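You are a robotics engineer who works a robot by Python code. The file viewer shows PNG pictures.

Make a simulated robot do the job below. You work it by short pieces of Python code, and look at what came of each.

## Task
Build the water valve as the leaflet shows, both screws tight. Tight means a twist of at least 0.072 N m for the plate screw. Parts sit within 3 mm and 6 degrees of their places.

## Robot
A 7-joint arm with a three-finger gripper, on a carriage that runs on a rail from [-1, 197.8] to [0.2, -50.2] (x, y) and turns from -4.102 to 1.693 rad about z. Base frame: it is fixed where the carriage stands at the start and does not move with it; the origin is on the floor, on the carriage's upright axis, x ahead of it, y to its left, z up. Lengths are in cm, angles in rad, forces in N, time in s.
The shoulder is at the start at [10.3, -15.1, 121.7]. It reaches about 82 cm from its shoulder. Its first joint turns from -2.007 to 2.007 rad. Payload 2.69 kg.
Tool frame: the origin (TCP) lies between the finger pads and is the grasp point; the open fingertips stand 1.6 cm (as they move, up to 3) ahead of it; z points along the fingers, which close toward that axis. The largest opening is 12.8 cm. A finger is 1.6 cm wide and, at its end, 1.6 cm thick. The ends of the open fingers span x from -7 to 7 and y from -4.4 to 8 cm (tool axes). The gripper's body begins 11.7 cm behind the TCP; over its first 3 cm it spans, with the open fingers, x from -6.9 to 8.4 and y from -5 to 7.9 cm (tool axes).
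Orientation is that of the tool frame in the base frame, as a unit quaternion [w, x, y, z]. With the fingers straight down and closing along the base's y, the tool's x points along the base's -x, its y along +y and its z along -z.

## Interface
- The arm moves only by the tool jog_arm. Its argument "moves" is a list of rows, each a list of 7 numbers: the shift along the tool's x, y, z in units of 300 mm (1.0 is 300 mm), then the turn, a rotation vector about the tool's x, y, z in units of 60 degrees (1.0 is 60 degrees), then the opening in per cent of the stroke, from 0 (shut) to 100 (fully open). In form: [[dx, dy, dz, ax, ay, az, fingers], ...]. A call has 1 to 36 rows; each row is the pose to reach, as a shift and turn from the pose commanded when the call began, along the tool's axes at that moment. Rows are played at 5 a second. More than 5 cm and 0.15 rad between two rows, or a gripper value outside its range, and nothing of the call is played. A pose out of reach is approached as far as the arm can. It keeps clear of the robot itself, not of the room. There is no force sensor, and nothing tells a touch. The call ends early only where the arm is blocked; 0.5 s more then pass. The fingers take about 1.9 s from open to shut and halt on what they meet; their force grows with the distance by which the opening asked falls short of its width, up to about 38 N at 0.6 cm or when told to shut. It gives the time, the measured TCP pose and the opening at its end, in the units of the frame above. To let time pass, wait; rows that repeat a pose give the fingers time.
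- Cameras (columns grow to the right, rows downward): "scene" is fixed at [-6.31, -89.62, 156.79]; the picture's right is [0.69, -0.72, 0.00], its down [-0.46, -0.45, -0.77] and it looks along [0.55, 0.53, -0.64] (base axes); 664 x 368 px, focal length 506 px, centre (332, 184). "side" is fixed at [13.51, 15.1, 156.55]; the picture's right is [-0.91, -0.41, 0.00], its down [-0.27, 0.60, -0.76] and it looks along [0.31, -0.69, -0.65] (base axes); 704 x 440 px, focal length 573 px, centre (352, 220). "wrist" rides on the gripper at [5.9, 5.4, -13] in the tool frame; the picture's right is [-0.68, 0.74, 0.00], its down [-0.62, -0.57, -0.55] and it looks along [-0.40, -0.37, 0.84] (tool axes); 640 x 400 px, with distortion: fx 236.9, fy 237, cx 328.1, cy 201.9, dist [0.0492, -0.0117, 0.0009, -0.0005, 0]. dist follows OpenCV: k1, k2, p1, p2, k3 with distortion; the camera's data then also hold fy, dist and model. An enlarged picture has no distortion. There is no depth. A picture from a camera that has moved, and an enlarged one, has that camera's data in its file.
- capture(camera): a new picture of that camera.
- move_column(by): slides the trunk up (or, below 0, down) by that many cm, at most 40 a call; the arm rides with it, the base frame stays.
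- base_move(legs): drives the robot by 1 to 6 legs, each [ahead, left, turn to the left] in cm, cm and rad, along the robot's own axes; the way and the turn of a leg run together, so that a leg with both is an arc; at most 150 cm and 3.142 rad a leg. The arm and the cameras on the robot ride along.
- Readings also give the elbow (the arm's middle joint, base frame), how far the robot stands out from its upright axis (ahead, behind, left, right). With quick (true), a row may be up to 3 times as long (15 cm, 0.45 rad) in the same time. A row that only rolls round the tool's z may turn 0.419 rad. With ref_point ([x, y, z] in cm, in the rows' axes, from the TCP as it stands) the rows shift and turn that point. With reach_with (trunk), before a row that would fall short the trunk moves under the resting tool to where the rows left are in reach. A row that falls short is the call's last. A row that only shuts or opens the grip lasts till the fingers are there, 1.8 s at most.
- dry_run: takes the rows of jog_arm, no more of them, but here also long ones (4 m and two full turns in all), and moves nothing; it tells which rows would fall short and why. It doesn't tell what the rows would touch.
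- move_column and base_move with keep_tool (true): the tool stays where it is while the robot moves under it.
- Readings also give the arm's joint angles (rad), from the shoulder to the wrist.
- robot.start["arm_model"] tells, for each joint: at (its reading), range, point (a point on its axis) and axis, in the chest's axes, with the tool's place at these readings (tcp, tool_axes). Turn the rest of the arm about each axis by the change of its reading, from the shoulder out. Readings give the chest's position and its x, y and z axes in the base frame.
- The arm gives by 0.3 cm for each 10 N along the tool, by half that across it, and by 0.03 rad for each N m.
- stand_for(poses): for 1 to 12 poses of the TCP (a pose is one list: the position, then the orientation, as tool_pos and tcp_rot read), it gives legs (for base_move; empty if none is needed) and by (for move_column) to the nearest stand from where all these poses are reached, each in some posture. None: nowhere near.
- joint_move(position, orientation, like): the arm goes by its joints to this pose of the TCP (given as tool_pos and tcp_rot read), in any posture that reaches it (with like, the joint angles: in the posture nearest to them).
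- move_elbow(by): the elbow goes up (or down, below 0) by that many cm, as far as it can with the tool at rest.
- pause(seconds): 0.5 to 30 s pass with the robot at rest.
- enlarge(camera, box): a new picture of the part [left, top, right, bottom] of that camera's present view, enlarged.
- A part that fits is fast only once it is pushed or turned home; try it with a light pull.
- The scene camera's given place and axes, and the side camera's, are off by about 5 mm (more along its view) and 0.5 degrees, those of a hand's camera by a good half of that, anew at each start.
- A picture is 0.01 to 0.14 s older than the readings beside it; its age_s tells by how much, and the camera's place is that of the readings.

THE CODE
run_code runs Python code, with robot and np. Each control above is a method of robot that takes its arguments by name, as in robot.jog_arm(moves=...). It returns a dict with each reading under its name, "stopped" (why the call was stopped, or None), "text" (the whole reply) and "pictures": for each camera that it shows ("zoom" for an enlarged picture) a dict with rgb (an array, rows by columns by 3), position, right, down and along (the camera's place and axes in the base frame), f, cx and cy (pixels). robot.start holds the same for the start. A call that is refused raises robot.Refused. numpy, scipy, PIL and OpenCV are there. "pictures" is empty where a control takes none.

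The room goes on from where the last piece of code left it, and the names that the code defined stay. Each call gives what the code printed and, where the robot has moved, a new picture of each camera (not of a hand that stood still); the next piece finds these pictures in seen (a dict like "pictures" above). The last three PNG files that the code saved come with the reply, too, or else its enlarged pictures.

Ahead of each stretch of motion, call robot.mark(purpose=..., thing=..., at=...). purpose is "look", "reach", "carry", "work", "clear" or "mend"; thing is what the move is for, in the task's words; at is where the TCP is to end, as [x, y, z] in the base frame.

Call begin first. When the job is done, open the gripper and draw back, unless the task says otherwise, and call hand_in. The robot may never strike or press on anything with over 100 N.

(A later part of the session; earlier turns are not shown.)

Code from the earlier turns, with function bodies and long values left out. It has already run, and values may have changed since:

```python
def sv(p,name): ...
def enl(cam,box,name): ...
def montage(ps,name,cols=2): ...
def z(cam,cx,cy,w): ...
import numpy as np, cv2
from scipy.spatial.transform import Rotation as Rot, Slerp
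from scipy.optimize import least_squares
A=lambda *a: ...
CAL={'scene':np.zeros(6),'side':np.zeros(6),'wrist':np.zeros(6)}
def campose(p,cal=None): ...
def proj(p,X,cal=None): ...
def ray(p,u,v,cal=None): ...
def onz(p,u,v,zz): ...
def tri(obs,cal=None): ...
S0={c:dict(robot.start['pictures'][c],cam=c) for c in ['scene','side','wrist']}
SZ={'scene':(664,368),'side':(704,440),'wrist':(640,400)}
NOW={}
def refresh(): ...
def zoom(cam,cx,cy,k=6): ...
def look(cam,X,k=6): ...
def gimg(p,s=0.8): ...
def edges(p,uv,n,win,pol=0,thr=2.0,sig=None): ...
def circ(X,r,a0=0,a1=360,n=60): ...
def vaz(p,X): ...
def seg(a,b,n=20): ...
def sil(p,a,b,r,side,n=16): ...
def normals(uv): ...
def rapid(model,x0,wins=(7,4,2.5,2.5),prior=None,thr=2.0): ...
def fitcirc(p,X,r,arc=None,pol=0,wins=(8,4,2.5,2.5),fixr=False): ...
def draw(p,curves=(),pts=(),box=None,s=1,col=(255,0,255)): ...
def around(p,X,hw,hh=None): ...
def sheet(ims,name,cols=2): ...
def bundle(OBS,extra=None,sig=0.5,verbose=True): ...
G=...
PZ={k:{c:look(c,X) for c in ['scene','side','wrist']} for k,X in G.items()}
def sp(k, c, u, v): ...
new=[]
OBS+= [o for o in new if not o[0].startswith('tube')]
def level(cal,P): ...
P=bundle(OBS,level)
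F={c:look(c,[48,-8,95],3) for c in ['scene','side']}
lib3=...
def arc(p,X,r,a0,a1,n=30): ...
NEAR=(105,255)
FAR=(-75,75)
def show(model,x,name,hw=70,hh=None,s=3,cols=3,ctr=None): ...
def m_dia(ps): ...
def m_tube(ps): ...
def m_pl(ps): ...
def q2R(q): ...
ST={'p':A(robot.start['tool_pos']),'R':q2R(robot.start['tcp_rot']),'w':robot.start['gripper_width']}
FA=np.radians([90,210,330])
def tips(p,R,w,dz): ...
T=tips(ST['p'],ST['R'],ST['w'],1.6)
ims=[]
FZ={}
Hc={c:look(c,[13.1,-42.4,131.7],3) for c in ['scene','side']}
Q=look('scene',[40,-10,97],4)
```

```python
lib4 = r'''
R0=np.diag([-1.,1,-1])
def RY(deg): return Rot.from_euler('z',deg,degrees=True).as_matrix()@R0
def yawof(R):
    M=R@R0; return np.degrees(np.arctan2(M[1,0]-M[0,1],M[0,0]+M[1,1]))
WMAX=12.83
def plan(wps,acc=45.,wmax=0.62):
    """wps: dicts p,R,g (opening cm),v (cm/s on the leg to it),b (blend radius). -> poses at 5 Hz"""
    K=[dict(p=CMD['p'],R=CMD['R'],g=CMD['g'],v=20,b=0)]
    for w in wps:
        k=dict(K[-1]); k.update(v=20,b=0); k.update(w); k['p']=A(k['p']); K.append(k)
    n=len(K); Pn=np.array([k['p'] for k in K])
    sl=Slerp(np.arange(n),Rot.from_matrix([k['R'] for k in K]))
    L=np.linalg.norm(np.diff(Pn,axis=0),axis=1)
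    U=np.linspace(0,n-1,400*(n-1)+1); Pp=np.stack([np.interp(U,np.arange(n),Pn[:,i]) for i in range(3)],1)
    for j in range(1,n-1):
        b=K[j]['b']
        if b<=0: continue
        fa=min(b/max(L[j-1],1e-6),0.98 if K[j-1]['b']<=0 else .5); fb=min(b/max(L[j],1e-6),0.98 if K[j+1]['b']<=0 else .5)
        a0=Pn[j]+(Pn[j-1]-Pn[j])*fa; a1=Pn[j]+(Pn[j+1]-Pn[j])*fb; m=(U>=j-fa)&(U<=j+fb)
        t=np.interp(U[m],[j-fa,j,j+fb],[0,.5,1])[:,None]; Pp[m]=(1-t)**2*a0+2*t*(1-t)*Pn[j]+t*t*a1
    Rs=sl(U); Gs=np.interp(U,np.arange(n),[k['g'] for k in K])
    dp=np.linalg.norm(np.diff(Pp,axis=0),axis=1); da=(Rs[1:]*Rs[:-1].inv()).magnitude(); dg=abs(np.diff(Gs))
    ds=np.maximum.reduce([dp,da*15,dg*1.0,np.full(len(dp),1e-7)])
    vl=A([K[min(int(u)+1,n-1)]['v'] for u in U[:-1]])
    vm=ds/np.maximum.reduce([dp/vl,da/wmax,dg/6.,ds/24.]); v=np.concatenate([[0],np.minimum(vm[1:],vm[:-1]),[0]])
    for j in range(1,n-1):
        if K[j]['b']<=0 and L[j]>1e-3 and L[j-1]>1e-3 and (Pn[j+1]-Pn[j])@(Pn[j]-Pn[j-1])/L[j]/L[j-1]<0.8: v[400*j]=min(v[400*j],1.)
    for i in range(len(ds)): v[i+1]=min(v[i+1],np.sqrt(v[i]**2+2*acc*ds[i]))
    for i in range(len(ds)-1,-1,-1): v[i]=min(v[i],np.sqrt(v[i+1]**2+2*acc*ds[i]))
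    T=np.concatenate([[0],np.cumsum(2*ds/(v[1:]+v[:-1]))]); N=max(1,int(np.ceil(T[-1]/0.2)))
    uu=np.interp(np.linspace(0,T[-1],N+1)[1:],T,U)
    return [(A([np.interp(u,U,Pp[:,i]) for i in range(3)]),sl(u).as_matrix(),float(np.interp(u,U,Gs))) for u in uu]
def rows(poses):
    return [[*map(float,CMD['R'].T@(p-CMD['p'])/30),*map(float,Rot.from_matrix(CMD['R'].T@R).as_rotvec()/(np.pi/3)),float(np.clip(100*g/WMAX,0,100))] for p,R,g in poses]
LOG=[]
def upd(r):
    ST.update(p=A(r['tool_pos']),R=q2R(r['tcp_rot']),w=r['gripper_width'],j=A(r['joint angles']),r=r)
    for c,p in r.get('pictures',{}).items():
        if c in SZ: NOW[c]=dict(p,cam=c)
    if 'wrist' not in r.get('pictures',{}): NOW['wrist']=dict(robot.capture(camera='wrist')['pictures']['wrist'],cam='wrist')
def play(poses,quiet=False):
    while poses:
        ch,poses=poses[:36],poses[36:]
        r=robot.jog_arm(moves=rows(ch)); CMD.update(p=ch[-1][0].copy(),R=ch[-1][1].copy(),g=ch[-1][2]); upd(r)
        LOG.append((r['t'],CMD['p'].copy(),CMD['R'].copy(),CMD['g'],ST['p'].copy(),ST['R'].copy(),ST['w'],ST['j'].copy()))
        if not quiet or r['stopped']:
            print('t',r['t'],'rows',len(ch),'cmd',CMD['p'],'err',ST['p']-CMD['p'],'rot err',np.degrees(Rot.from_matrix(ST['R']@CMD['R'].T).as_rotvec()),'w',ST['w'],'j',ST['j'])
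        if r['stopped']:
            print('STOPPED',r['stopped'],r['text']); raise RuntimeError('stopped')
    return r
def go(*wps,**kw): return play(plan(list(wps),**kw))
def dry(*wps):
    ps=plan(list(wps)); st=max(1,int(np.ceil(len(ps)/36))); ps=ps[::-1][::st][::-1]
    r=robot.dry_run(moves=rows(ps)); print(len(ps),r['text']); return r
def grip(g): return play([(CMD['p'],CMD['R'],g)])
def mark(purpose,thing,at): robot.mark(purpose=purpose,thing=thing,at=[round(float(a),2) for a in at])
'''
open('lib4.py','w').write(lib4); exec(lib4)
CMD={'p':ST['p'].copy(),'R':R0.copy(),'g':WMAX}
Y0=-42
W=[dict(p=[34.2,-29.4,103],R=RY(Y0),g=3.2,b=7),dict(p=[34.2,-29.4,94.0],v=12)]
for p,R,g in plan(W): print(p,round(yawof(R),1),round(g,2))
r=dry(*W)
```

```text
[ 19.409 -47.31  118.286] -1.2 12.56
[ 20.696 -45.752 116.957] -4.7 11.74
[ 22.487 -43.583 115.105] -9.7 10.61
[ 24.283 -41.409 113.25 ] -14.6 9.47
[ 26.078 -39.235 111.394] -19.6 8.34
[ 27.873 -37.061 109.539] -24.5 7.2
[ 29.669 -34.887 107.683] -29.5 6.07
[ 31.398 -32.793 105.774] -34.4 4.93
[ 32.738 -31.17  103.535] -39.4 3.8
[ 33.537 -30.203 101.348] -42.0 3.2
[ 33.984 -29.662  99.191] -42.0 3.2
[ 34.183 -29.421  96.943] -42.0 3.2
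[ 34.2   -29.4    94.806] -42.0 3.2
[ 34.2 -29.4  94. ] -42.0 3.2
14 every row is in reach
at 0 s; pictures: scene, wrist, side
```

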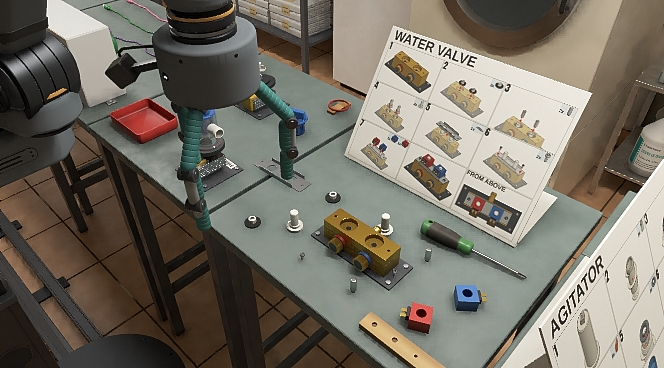

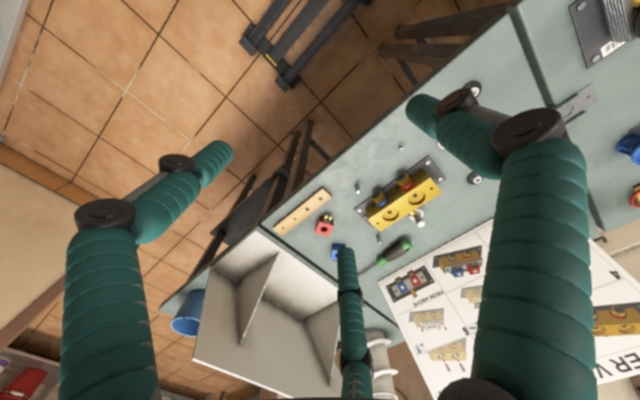

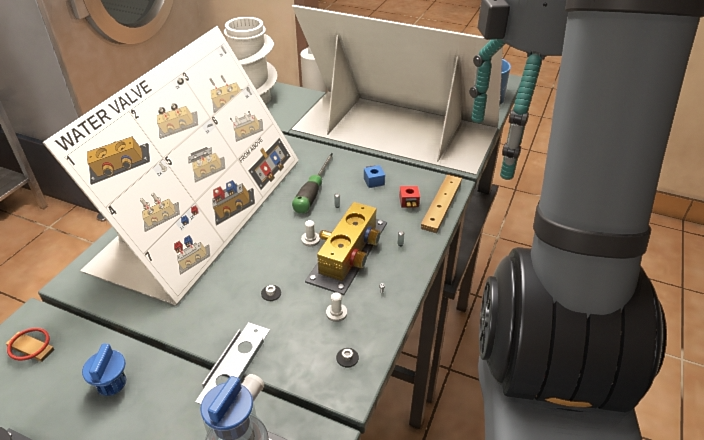

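```python
PZ['sd']={c:look(c,[57,-64,89],4) for c in ['scene','side']}
mark('reach','first diaphragm',[34.2,-29.4,91.3])
r=go(dict(p=[34.2,-29.4,103],R=RY(Y0),g=3.0,b=7),dict(p=[34.2,-29.4,93.0],v=12))
print(r['text'])
def fing(dz=2.9,cams=('scene','side','wrist'),name='a.png',off=0.5,hw=130):
    T=tips(ST['p'],ST['R'],ST['w'],dz); ims=[]; out={}
    for c in cams:
        X=ST['p']+ST['R']@A(0,0,dz+off-1); p=look(c,X,6 if c!='wrist' else 4); out[c]=p
        ims.append(draw(p,[circ(t,0.8) for t in T],box=around(p,X,hw+40,hw+40),s=2))
    sheet(ims,name,2); return out
H1=fing()
```

```text
t 3.2 rows 14 cmd [ 34.2 -29.4  93. ] err [ 0.04 -0.08  0.07] rot err [-0.214  0.082  0.057] w 3.06 j [ 0.641  0.264  0.667  2.414 -0.066  0.066 -0.14 ]
t: 3.2
tool_pos: [34.24, -29.48, 93.07]
tcp_rot: [0.0, 0.358, 0.934, -0.002]
gripper_width: 3.06
joint angles: [0.641, 0.264, 0.667, 2.414, -0.066, 0.066, -0.14]
elbow: [31.31, -25.72, 144.27]
joints allow a turn about the tool's z of: [3.491, -3.142]
trunk travel left (down, up): [-85.4, 13.6]
robot x, y, heading: [0.07, 0.03, -0.002]
stands out: [41.6, 21.8, 218.9, 71.2]
chest position: [0.05, -0.06, 123.79]
chest axes: [[1.0, 0.0, -0.0001], [0.0, 1.0, 0.0], [0.0001, 0.0, 1.0]]
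at 3 s; pictures: scene, wrist, side, a.png
```

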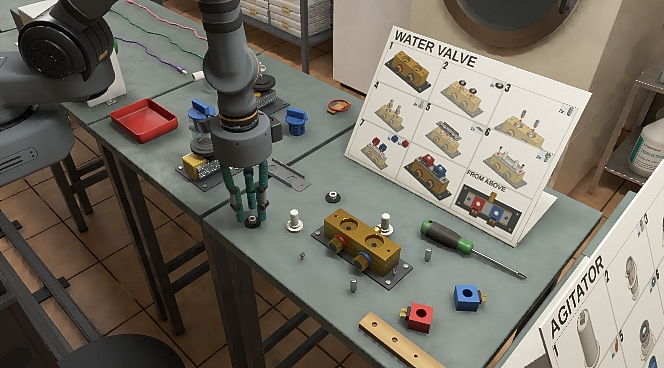

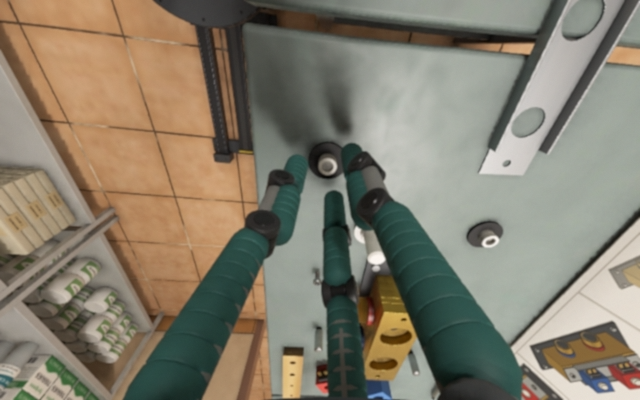

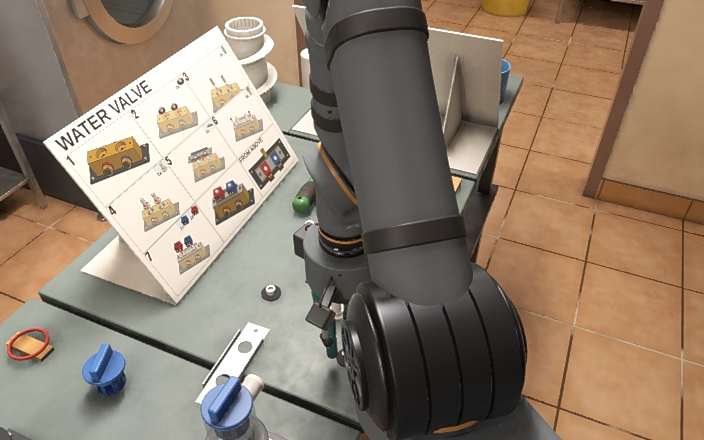

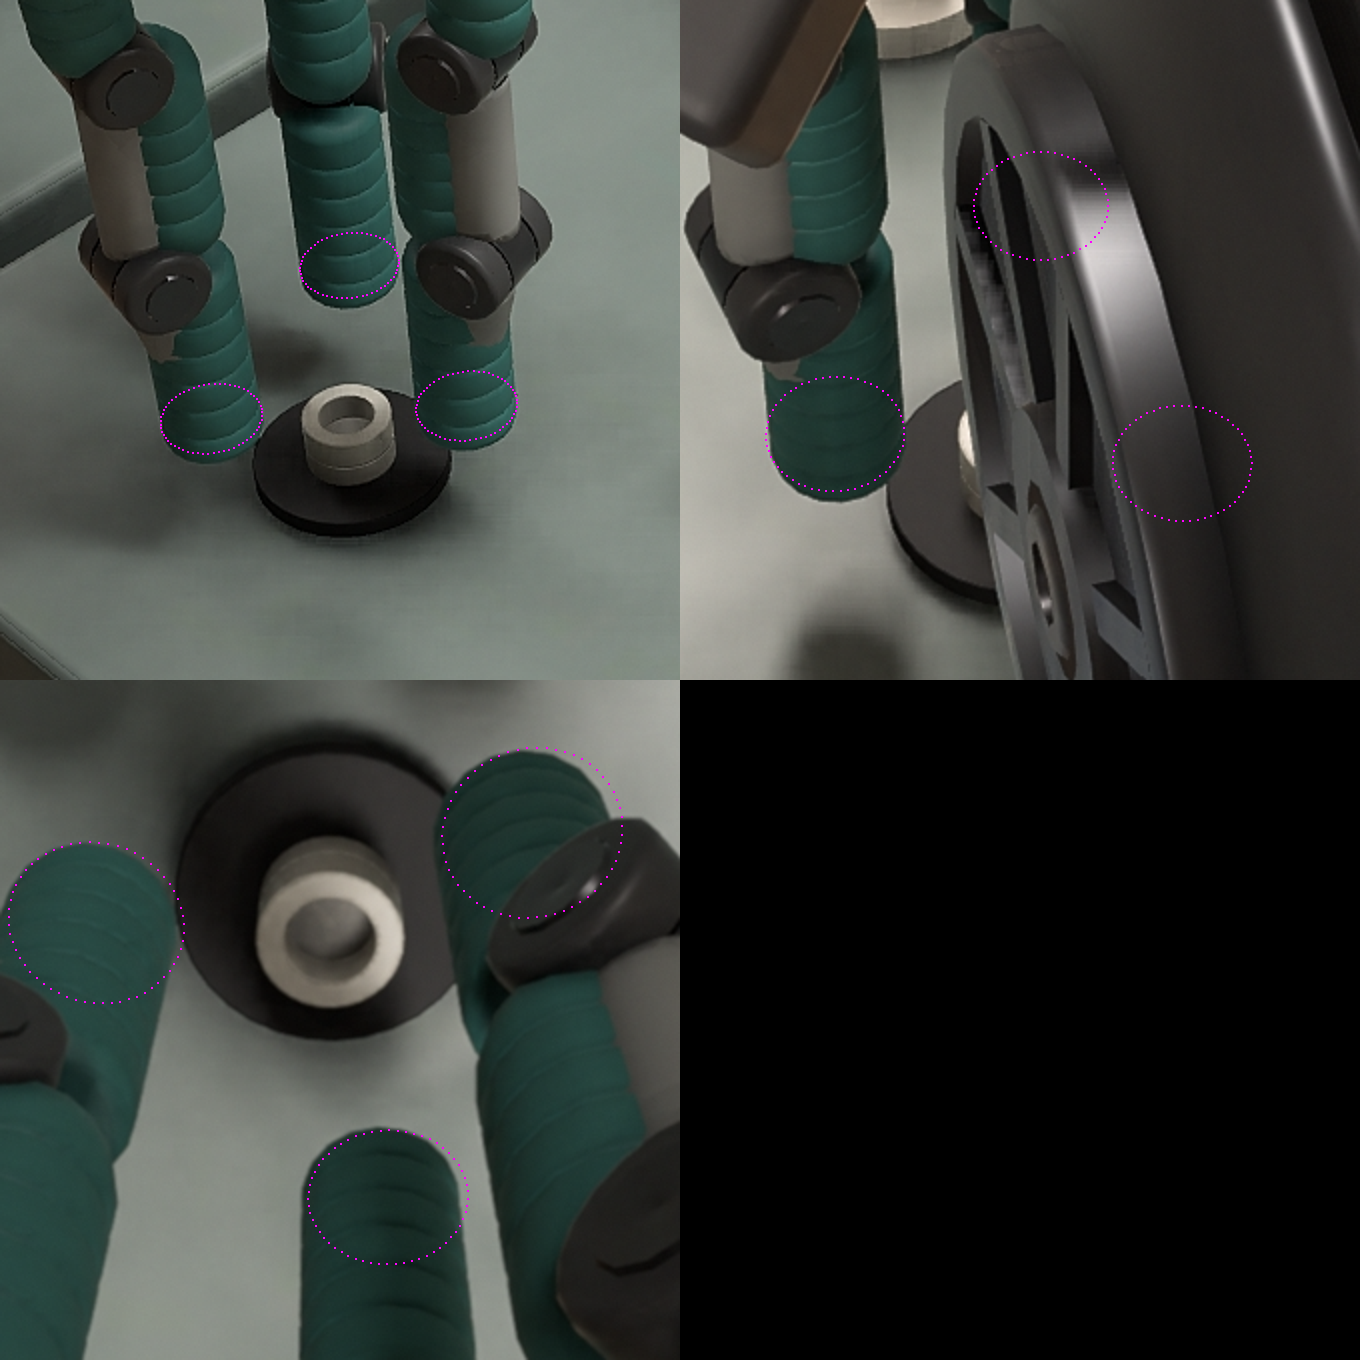

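```python
def rawpose(p):
    R=np.stack([p['right'],p['down'],p['along']],1).astype(float); U,_,Vt=np.linalg.svd(R); return A(p['position']),U@Vt
for p,tp,tR in [(S0['wrist'],A(robot.start['tool_pos']),R0),(NOW['wrist'],ST['p'],ST['R'])]:
    o,R=rawpose(p); print(tR.T@(o-tp)); print(np.round(tR.T@R,4))
feat={'dia1':0.45,'dia2':0.45,'ph':0.30,'dR':0.49,'hB':0.28,'dB':0.49,'rk1':0.44,'rk2':0.44}
ims=[]; W2={}
for k,r0 in feat.items():
    p=look('wrist',P[k],6); W2[k]=p; ims.append(draw(p,[circ(P[k],r0)],box=around(p,P[k],80),s=2))
sheet(ims,'a.png',4)
PZ['plate']={'scene':look('scene',[48.6,-22,88],6)}
draw(PZ['plate']['scene'],s=2).save('b.png')
```

```text
[  5.87   5.44 -13.01]
[[-0.676 -0.616 -0.403]
 [ 0.737 -0.565 -0.372]
 [ 0.001 -0.548  0.836]]
[  5.953   5.341 -12.929]
[[-0.676 -0.617 -0.404]
 [ 0.737 -0.565 -0.37 ]
 [-0.001 -0.548  0.837]]
at 3 s; pictures: a.png, b.png
```

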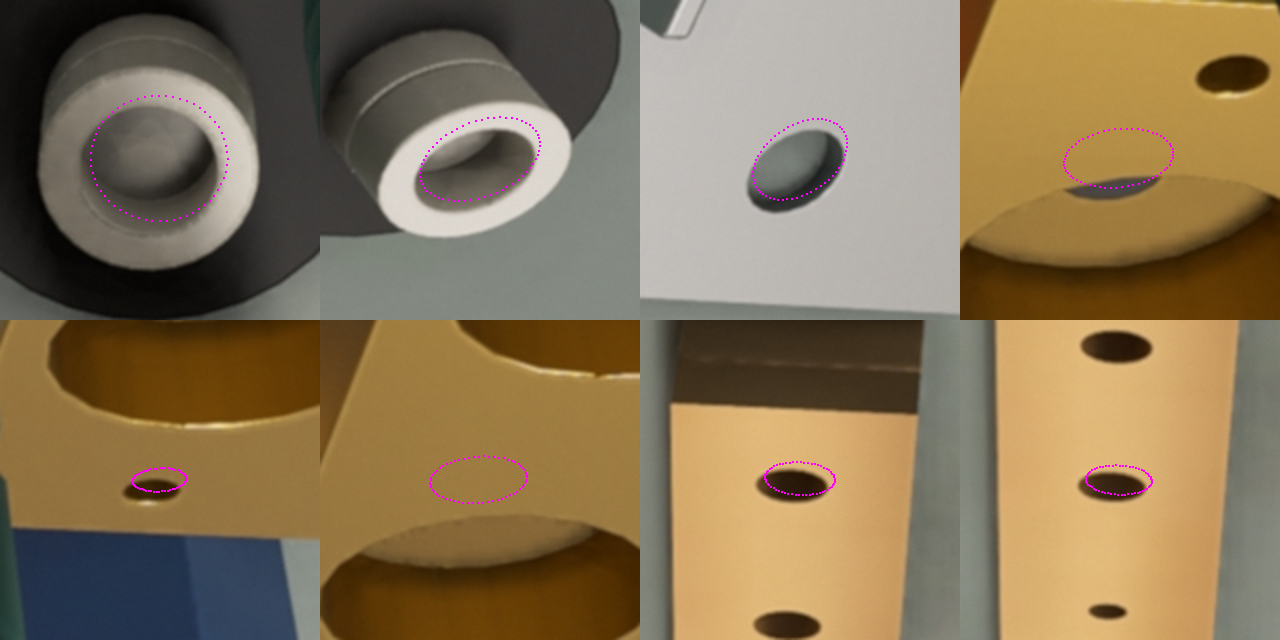

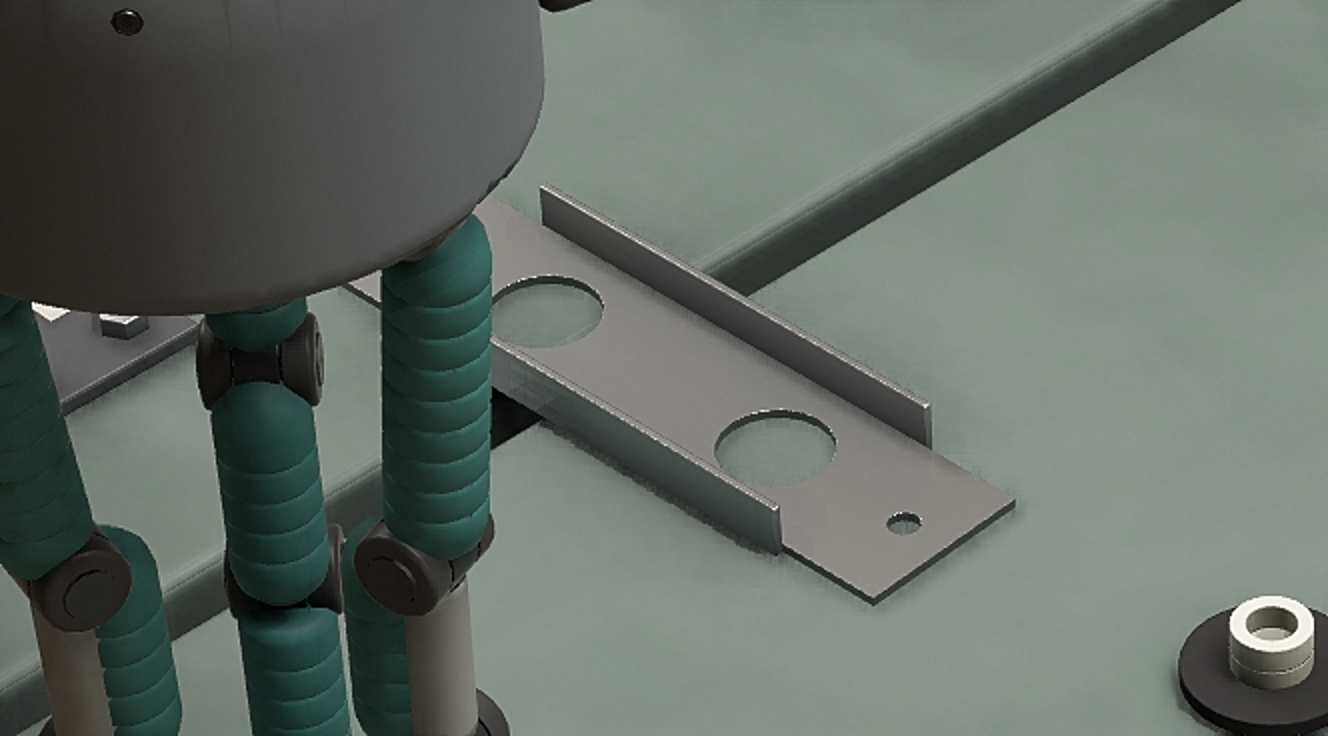

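```python
lib5 = r'''
def campose(p,cal=None):
    cal=cal or CAL
    if '_raw' not in p: p['_raw']=rawpose(p)
    o,R=p['_raw']; c=cal[p['cam']]
    o,R=o+R@c[:3], R@Rot.from_rotvec(c[3:]).as_matrix()
    if p['cam']=='wrist':
        s=cal.get(skey(p))
        if s is not None: o,R=o+s[:3],Rot.from_rotvec(s[3:]).as_matrix()@R
    return o,R
def skey(p): return tuple(np.round(np.concatenate([p['position'],p['right']]),4))
'''
open('lib5.py','w').write(lib5); exec(lib5)
RAD={'dia1':0.45,'dia2':0.45,'ph':0.30,'hR':0.28,'hB':0.28,'dR':0.49,'dB':0.49,'rk1':0.44,'rk2':0.44,'rk3':0.25,'red':0.83,'blue':0.83}
def addobs(keys,cam='wrist',k=6,off=(0,0),wins=(6,4,2,2),name='a.png',store=True):
    ims=[]; out=[]
    for n in keys:
        p=look(cam,P[n],k); u,v=proj(p,P[n])+A(off)
        Y,r,i=fitcirc(p,onz(p,u,v,P[n][2]),RAD[n],wins=wins); print(n,'r',round(r,3),'d px',proj(p,Y)-proj(p,P[n]),i['med'],i['inl'])
        ims.append(draw(p,[circ(Y,r)],box=around(p,Y,60),s=2))
        if i['inl']>0.8 and abs(r-RAD[n])<0.04: out.append((n,p,*proj(p,Y)))
    if name: sheet(ims,name,6)
    if store: OBS.extend(out)
    return out
o=addobs(['dia1','dia2','ph','hR','hB','rk1','rk2','rk3'],off=(-3,5),wins=(4,3,2,2))
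def level(cal,P):
    pairs=[('dia1','dia2'),('hR','hB'),('dR','dB'),('red','blue'),('rk1','rk3')]
    d=lambda a,b: np.linalg.norm(P[a]-P[b])
    return A([(P[a][2]-P[b][2])/0.005 for a,b in pairs]+[(d('hR','hB')-12.4)/.005,(d('dR','dB')-6)/.005,(d('rk1','rk3')-8)/.005])
P0=dict(P); P.update(bundle(OBS,level))
```

```text
dia1 r 0.453 d px [-5.065  4.684] 0.34 0.92
dia2 r 0.452 d px [-2.941  5.518] 0.11 1.05
ph r 0.307 d px [-2.736  5.622] 0.06 1.05
hR r 0.291 d px [-4.252  6.282] 0.19 0.97
hB r 0.283 d px [-4.15   5.253] 0.18 0.97
rk1 r 0.439 d px [-4.249  3.47 ] 0.1 1.05
rk2 r 0.439 d px [-3.839  3.203] 0.05 1.05
rk3 r 0.254 d px [-3.837  2.892] 0.06 1.05
scene [-0.291 -0.073 -0.148] [ 0.185  0.185 -0.077]
side [-0.017  0.246  0.33 ] [-0.085  0.025  0.15 ]
wrist [-0.024  0.046 -0.116] [-0.104  0.221 -0.06 ]
blue [ 46.545 -69.557  90.421] sc 0.1 si 0.1
dB [ 43.074 -52.42   91.847] sc 0.1 si 0.1 wr 0.1
dR [ 43.048 -46.42   91.847] sc 0.1 si 0.1 wr 0.1
dia1 [ 34.148 -29.344  89.148] sc 0.1 si 0.2 wr 0.1
dia2 [ 50.239 -35.605  89.148] sc 0.1 si 0.0 wr 0.1 wr 0.1
hB [ 43.082 -55.622  92.825] sc 0.1 si 0.3 wr 0.3 wr 0.1
hR [ 43.029 -43.224  92.825] sc 0.1 si 0.1 wr 0.2 wr 0.1
pB [ 43.068 -52.412  92.795] sc 0.1 si 0.1 wr 0.2
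pR [ 43.044 -46.416  92.792] sc 0.2 si 0.1 wr 0.3
ph [ 48.585 -28.195  88.046] sc 0.1 si 0.1 wr 0.0
red [ 38.12  -66.425  90.421] sc 0.1 si 0.1 wr 0.2
rk1 [ 32.124 -61.945  89.133] sc 0.1 si 0.1 wr 0.1 wr 0.1
rk2 [ 32.146 -65.945  89.13 ] sc 0.0 si 0.1 wr 0.1 wr 0.0
rk3 [ 32.163 -69.945  89.132] sc 0.1 si 0.1 wr 0.2 wr 0.1
at 3 s; pictures: a.png
```

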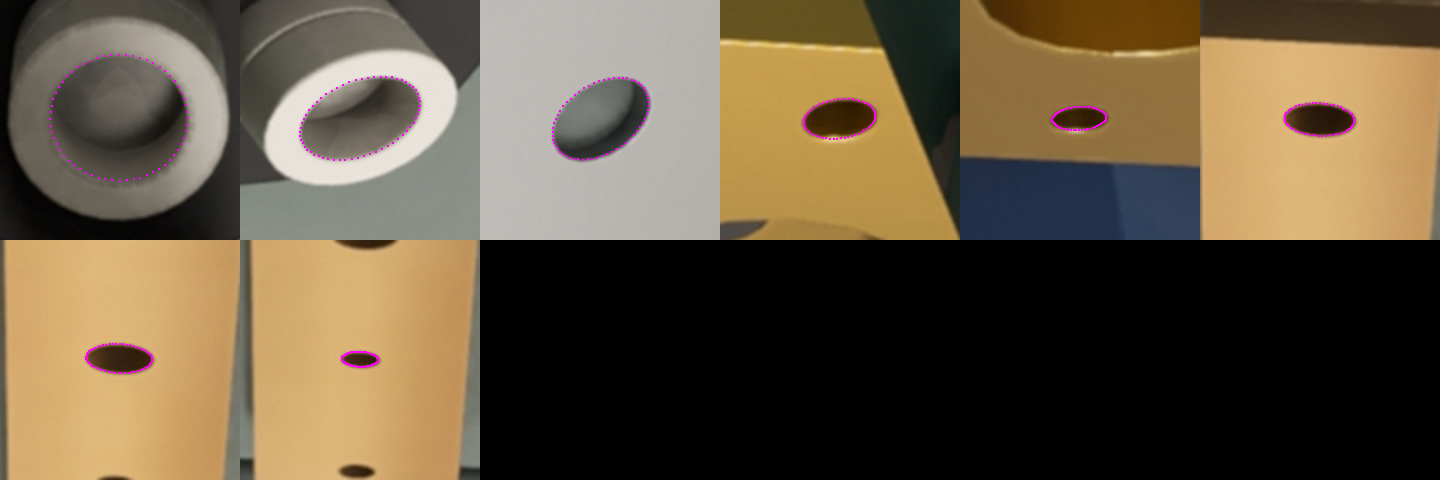

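```python
def m_fing(ps,R,vis=None,silh=1.5):
    def m(x):
        X,Y,Z,rho,yaw,r,rs=x; o=[]
        for p in ps:
            for j,a in enumerate(FA):
                if vis and j not in vis[p['cam']]: continue
                d=R@A(np.cos(a+yaw),np.sin(a+yaw),0); c=A(X,Y,Z)+rho*d
                o.append((p,arc(p,c,r,115,245),0))
                if silh: o+=[(p,sil(p,c-R[:,2]*.2,c-R[:,2]*silh,rs,s,8),0) for s in (1,-1)]
        return o
    return m
m=m_fing([H1['scene'],H1['wrist']],RY(Y0))
x,i=rapid(m,[34.15,-29.4,90.1,2.33,0,0.78,0.8],wins=(8,5,3,2)); print(x,i['med'],i['inl'])
show(m,x,'a.png',170,s=2,cols=2)
o,R=rawpose(NOW['wrist']); o2,R2=campose(NOW['wrist'])
print('tool read',ST['p'],'cam',o,o2,'tip in cam',R2.T@(x[:3]-o2))
```

```text
[ 34.156 -29.419  90.1     2.317  -0.001   0.761   0.787] 0.16 0.91
tool read [ 34.24 -29.48  93.07] cam [ 33.4  -21.48 105.97] [ 33.373 -21.457 106.092] tip in cam [-0.038 -2.167 17.75 ]
at 3 s; pictures: a.png
```

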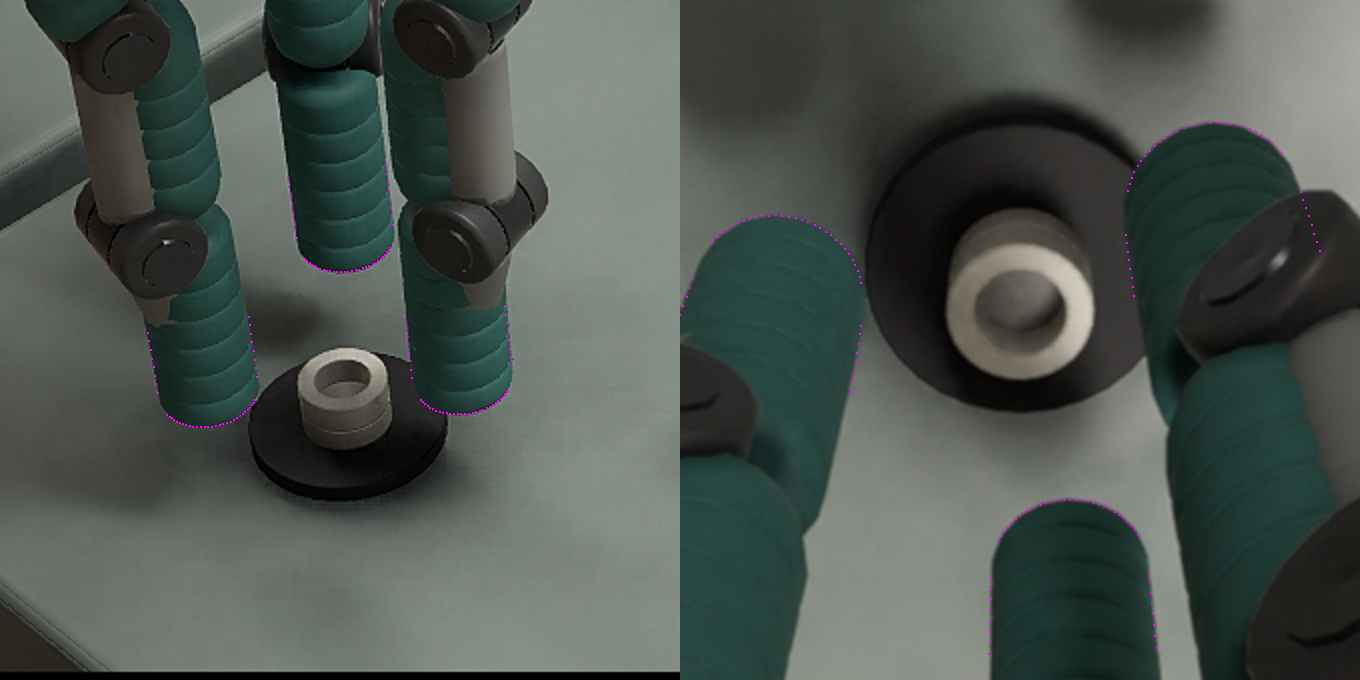

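```python
mark('reach','first diaphragm',[34.19,-29.33,91.58])
ps=plan([dict(p=[34.19,-29.325,91.58],g=2.4,v=5)])
play(ps+[(ps[-1][0],ps[-1][1],1.1)])
H2={c:look(c,P['dia1'],6 if c=='scene' else 4) for c in ['scene','wrist']}
m=m_fing([H2['scene'],H2['wrist']],RY(Y0),silh=1.0)
x,i=rapid(m,[34.15,-29.345,88.65,1.5,0,0.76,0.79],wins=(5,3,2)); print(x,i['med'],i['inl'])
show(m,x,'a.png',150,s=2,cols=2)
o,R=rawpose(NOW['wrist']); o2,R2=campose(NOW['wrist'])
print('tool read',ST['p'],'cam',o,o2,'tip in cam',R2.T@(x[:3]-o2))
```

```text
t 4.5 rows 3 cmd [ 34.19  -29.325  91.58 ] err [0.04  0.075 0.16 ] rot err [0.    0.    0.057] w 1.37 j [ 0.623  0.291  0.724  2.409 -0.082  0.009 -0.106]
[ 34.159 -29.165  88.738   1.481   0.005   0.776   0.794] 0.28 0.63
tool read [ 34.23 -29.25  91.74] cam [ 33.38 -21.18 104.55] [ 33.353 -21.157 104.672] tip in cam [-0.042 -2.073 17.731]
at 5 s; pictures: scene, wrist, side, a.png
```

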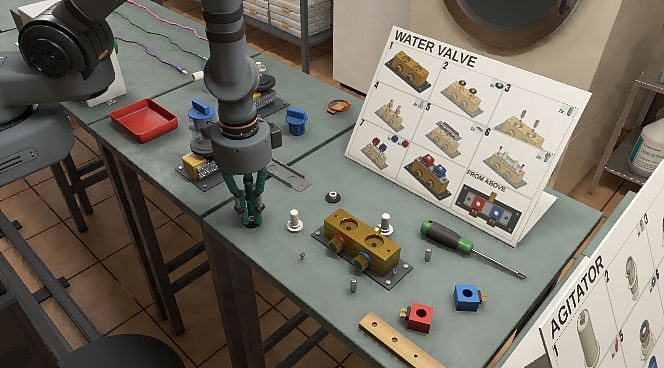

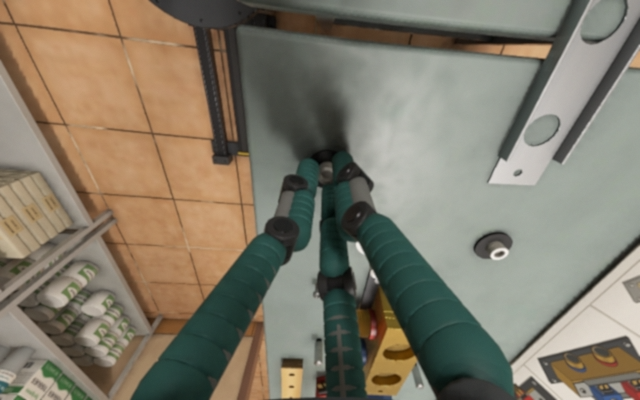

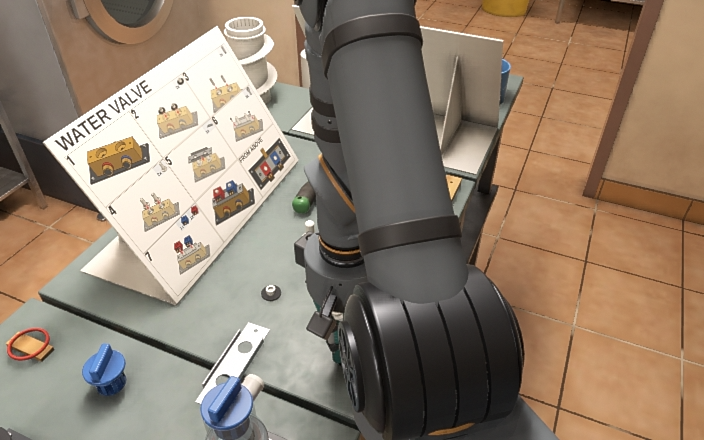

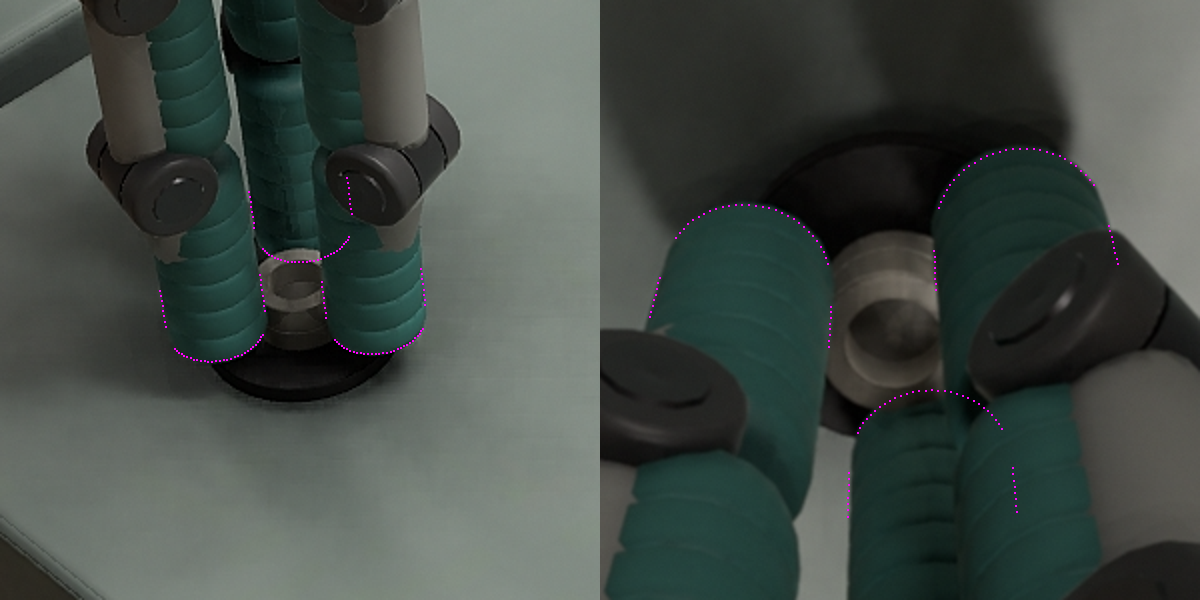

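```python
lib6 = r'''
def pnp(ob,sp=0.06,sr=0.0015,verbose=True):
    k=skey(ob[0][1]); cal=dict(CAL)
    def res(s):
        cal[k]=s; return np.concatenate([(proj(p,P[n],cal)-A(u,v))/0.3 for n,p,u,v in ob]+[s[:3]/sp,s[3:]/sr])
    s=least_squares(res,np.zeros(6),loss='soft_l1',f_scale=2,x_scale='jac'); CAL[k]=s.x
    if verbose: print('pnp',s.x[:3],np.degrees(s.x[3:]),'res px',np.round(np.hypot(*(s.fun[:-6].reshape(-1,2).T))*.3,2),[o[0] for o in ob])
    return s.x
'''
open('lib6.py','w').write(lib6); exec(lib6)
o3=addobs(['dia2','ph','hR','hB','rk1','rk2','rk3'],wins=(7,4,2,2),store=False)
pnp(o3)
x,i=rapid(m,x,wins=(3,2)); print(x,i['med'],i['inl'])
o2,R2=campose(NOW['wrist']); print('tip in cam',R2.T@(x[:3]-o2))
```

```text
dia2 r 0.441 d px [-2.37  3.91] 0.54 0.47
ph r 0.305 d px [ 10.368 -13.252] 0.06 1.05
hR r 0.378 d px [13.562 -3.152] 0.16 0.18
hB r 0.28 d px [ 6.553 -3.662] 0.17 0.97
rk1 r 0.438 d px [ 4.427 -2.739] 0.09 1.05
rk2 r 0.437 d px [ 4.165 -2.206] 0.05 1.05
rk3 r 0.241 d px [ 3.984 -2.253] 0.22 0.95
pnp [-0.043 -0.169  0.01 ] [ 0.014 -0.023 -0.09 ] res px [0.07 0.2  0.18 0.16 0.32] ['ph', 'hB', 'rk1', 'rk2', 'rk3']
[ 34.121 -29.215  88.775   1.478   0.005   0.759   0.79 ] 0.3 0.57
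tip in cam [-0.02  -2.153 17.644]
at 5 s; pictures: a.png
```

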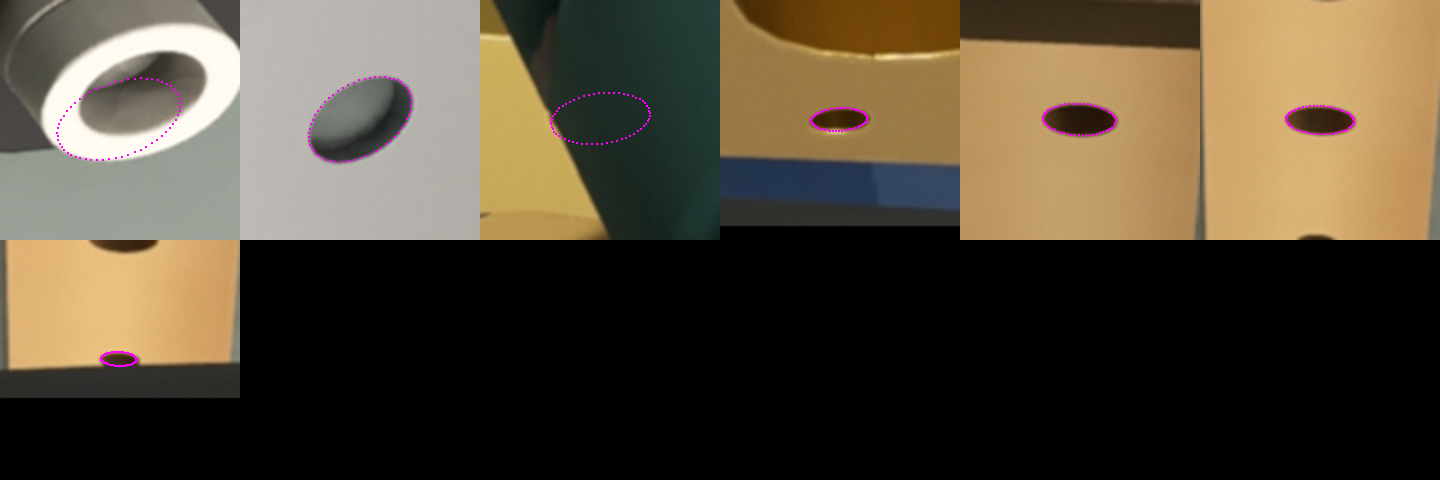

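```python
mark('carry','first diaphragm',[43.08,-46.42,95.7])
go(dict(p=[34.19,-29.325,99.5],b=4.5),dict(p=[43.08,-46.42,99.5],b=3),dict(p=[43.08,-46.42,96.9],v=6))
def views(X,cams=('scene','side','wrist'),k={'scene':6,'side':6,'wrist':4}):
    return {c:look(c,X,k[c]) for c in cams}
V=views([43.05,-46.42,93.3])
sheet([draw(V[c],[circ(P['pR'],1.68)],box=around(V[c],[43.05,-46.42,93.3],170,150),s=2) for c in V],'a.png')
```

```text
t 7.2 rows 11 cmd [ 43.08 -46.42  96.9 ] err [0.11 0.01 0.19] rot err [-0.132  0.296 -0.05 ] w 1.37 j [ 0.805  0.12   0.908  1.433 -0.255  0.939 -0.44 ]
at 7 s; pictures: scene, wrist, side, a.png
```

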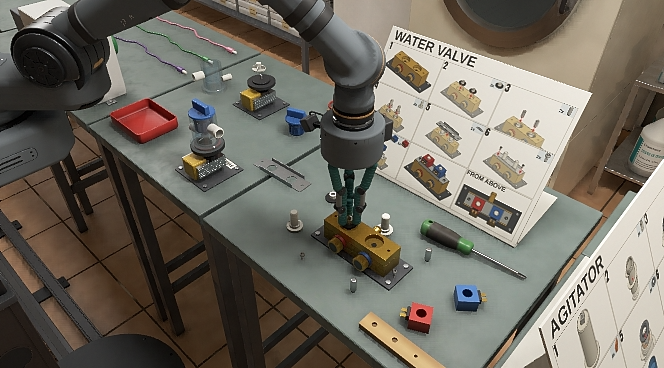

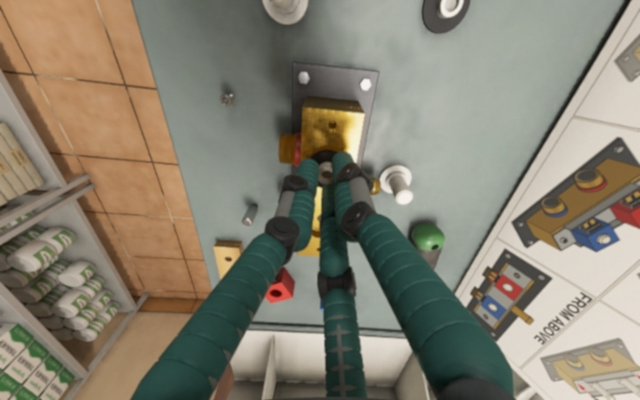

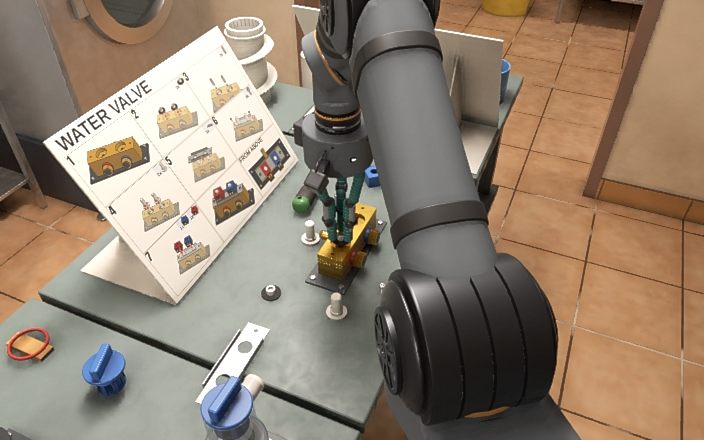

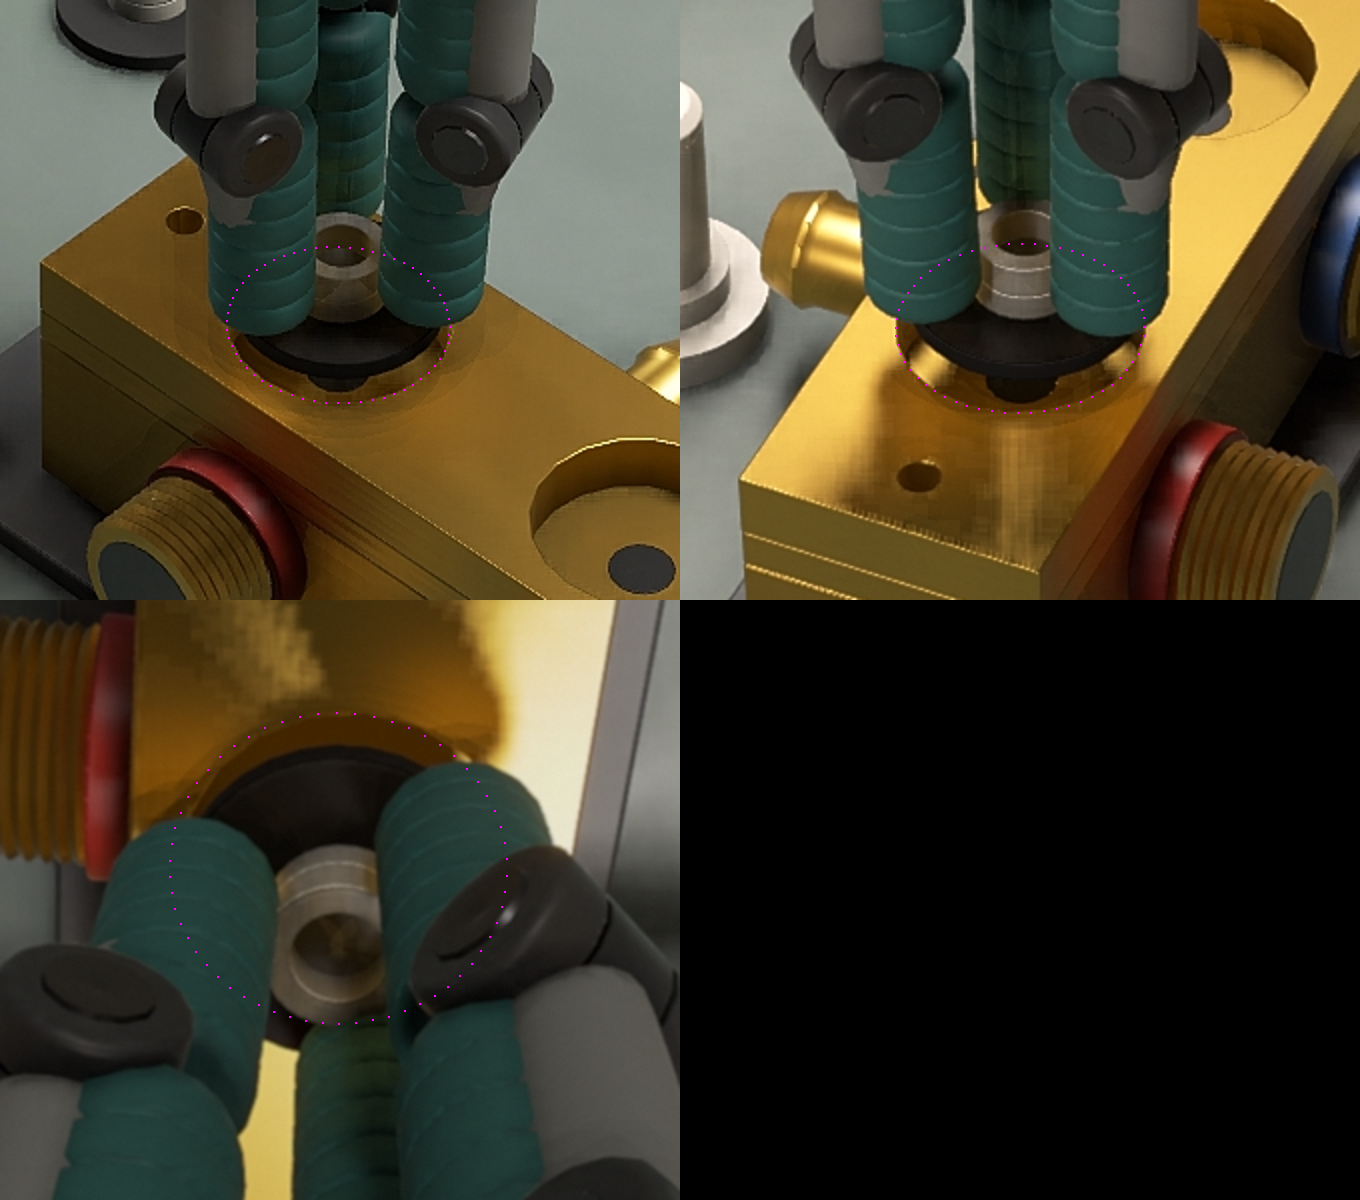

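```python
def tiltR(a,b): return Rot.from_rotvec([a,b,0]).as_matrix()
def place(C,c,a,b): return (C-A(c))@tiltR(a,b).T+A(c)
def m_hdia(ps):
    def m(x):
        X,Y,Z,a,b=x; o=[]; c=[X,Y,Z]
        for p in ps:
            o+=[(p,place(C,c,a,b),0) for C in [arc(p,[X,Y,Z+1.215],.45,0,360),arc(p,[X,Y,Z+1.215],.722,150,210,10),arc(p,[X,Y,Z+1.215],.722,-35,35,10),arc(p,[X,Y,Z+.325],.722,145,215,10),arc(p,[X,Y,Z],1.593,125,235)]]
        return o
    return m
def heldfit(mk,V,x0,tipz,rho,prior=None,wins=(5,3,2),hw=110,hh=None,silh=1.0):
    ps=[V[c] for c in ['scene','side'] if c in V]
    m=mk(ps); x,i=rapid(m,x0,wins=wins,prior=prior); print('part',x[:3],'tilt',np.degrees(x[3:5]),x[5:],i['med'],i['inl'])
    mf=m_fing(ps,CMD['R'],silh=silh); xf,i=rapid(mf,[x[0],x[1],tipz,rho,0,.761,.787],wins=(6,4,2),prior=[1,1,1,1,.01,1e-4,1e-4]); print('fingers',xf[:5],i['med'],i['inl'],'vs cmd',xf[:3]-CMD['p'])
    sheet(show(m,x,None,hw,hh,s=3)+show(mf,xf,None,hw,hh,s=3),'a.png',len(ps))
    return x,xf
x,xf=heldfit(m_hdia,V,[43.05,-46.42,93.25,0,0],94.1,1.48,prior=[1,1,1,.05,.05],hh=90)
print(P['pR'],P['dR'])
```

```text
part [ 42.97  -46.463  93.296] tilt [0.539 0.568] [] 0.28 0.9
fingers [ 43.014 -46.447  94.149   1.458  -0.001] 0.29 0.79 vs cmd [-0.066 -0.027 -2.751]
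[ 43.044 -46.416  92.792] [ 43.048 -46.42   91.847]
at 7 s; pictures: a.png
```

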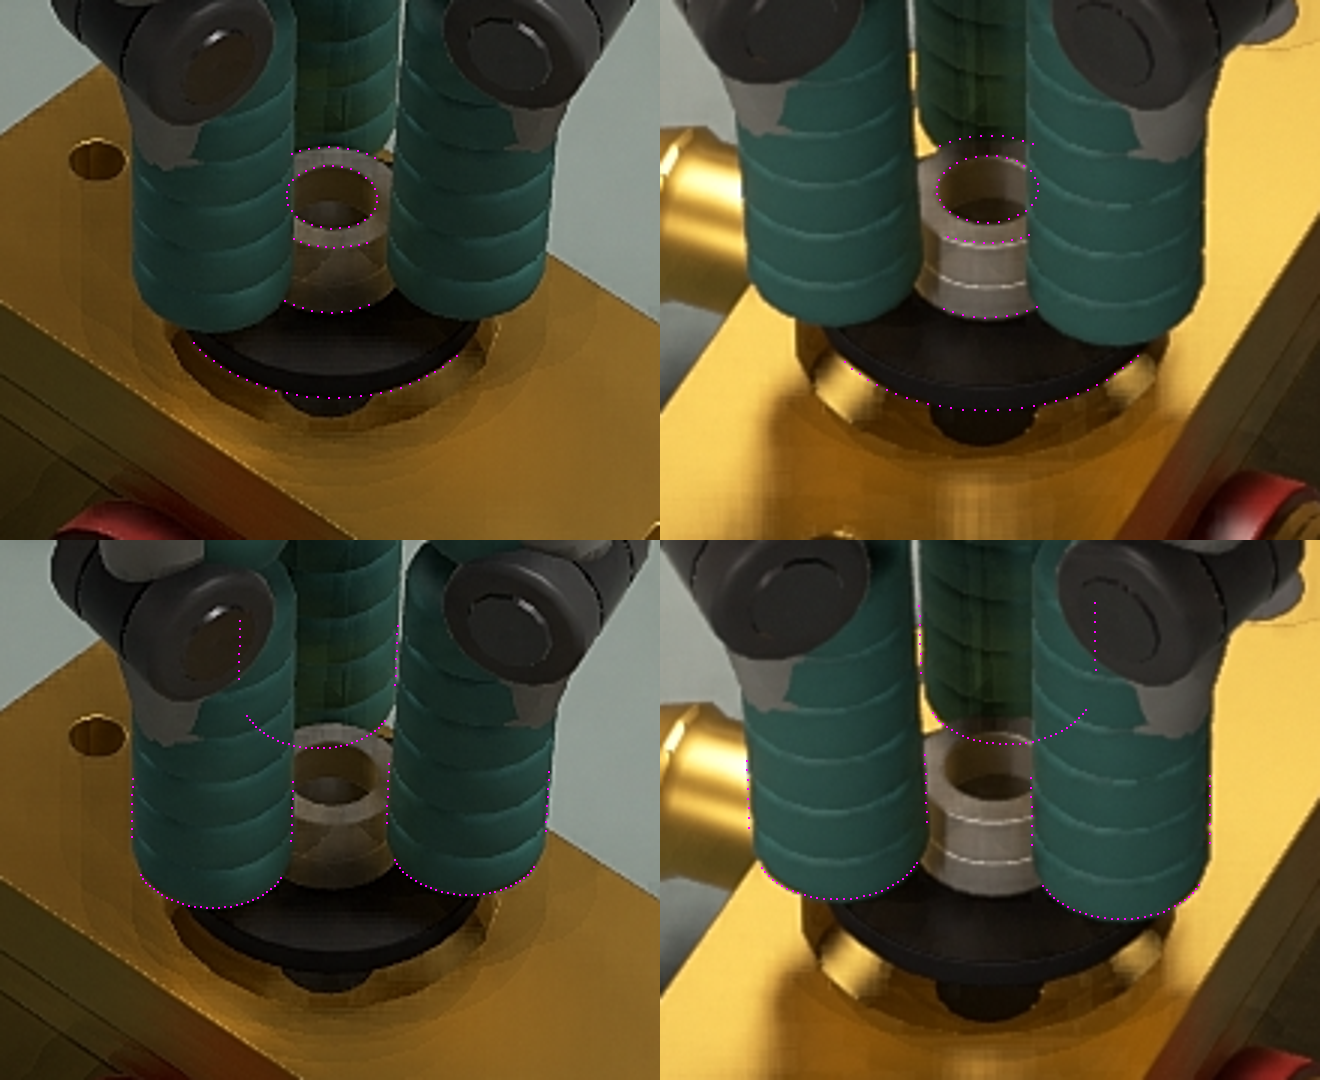

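```python
c=CMD['p']+A(0.07,0.045,0)
go(dict(p=c+A(0,0,-.25),v=2,b=.1),dict(p=c+A(0,0,-1.2),v=2.5))
V=views([43.05,-46.42,92.8],('scene','side'))
x,xf=heldfit(m_hdia,V,[43.05,-46.42,92.1,0,0],92.95,1.46,prior=[1,1,1,.02,.02],hh=90)
```

```text
t 8.0 rows 3 cmd [ 43.15  -46.375  95.7  ] err [ 0.07  -0.025  0.09 ] rot err [-0.132  0.296 -0.05 ] w 1.37 j [ 0.801  0.124  0.934  1.435 -0.244  0.906 -0.429]
part [ 43.036 -46.361  92.122] tilt [-0.104 -0.047] [] 0.26 0.6
fingers [ 43.072 -46.344  92.984   1.458   0.002] 0.28 0.79 vs cmd [-0.078  0.031 -2.716]
at 8 s; pictures: scene, wrist, side, a.png
```

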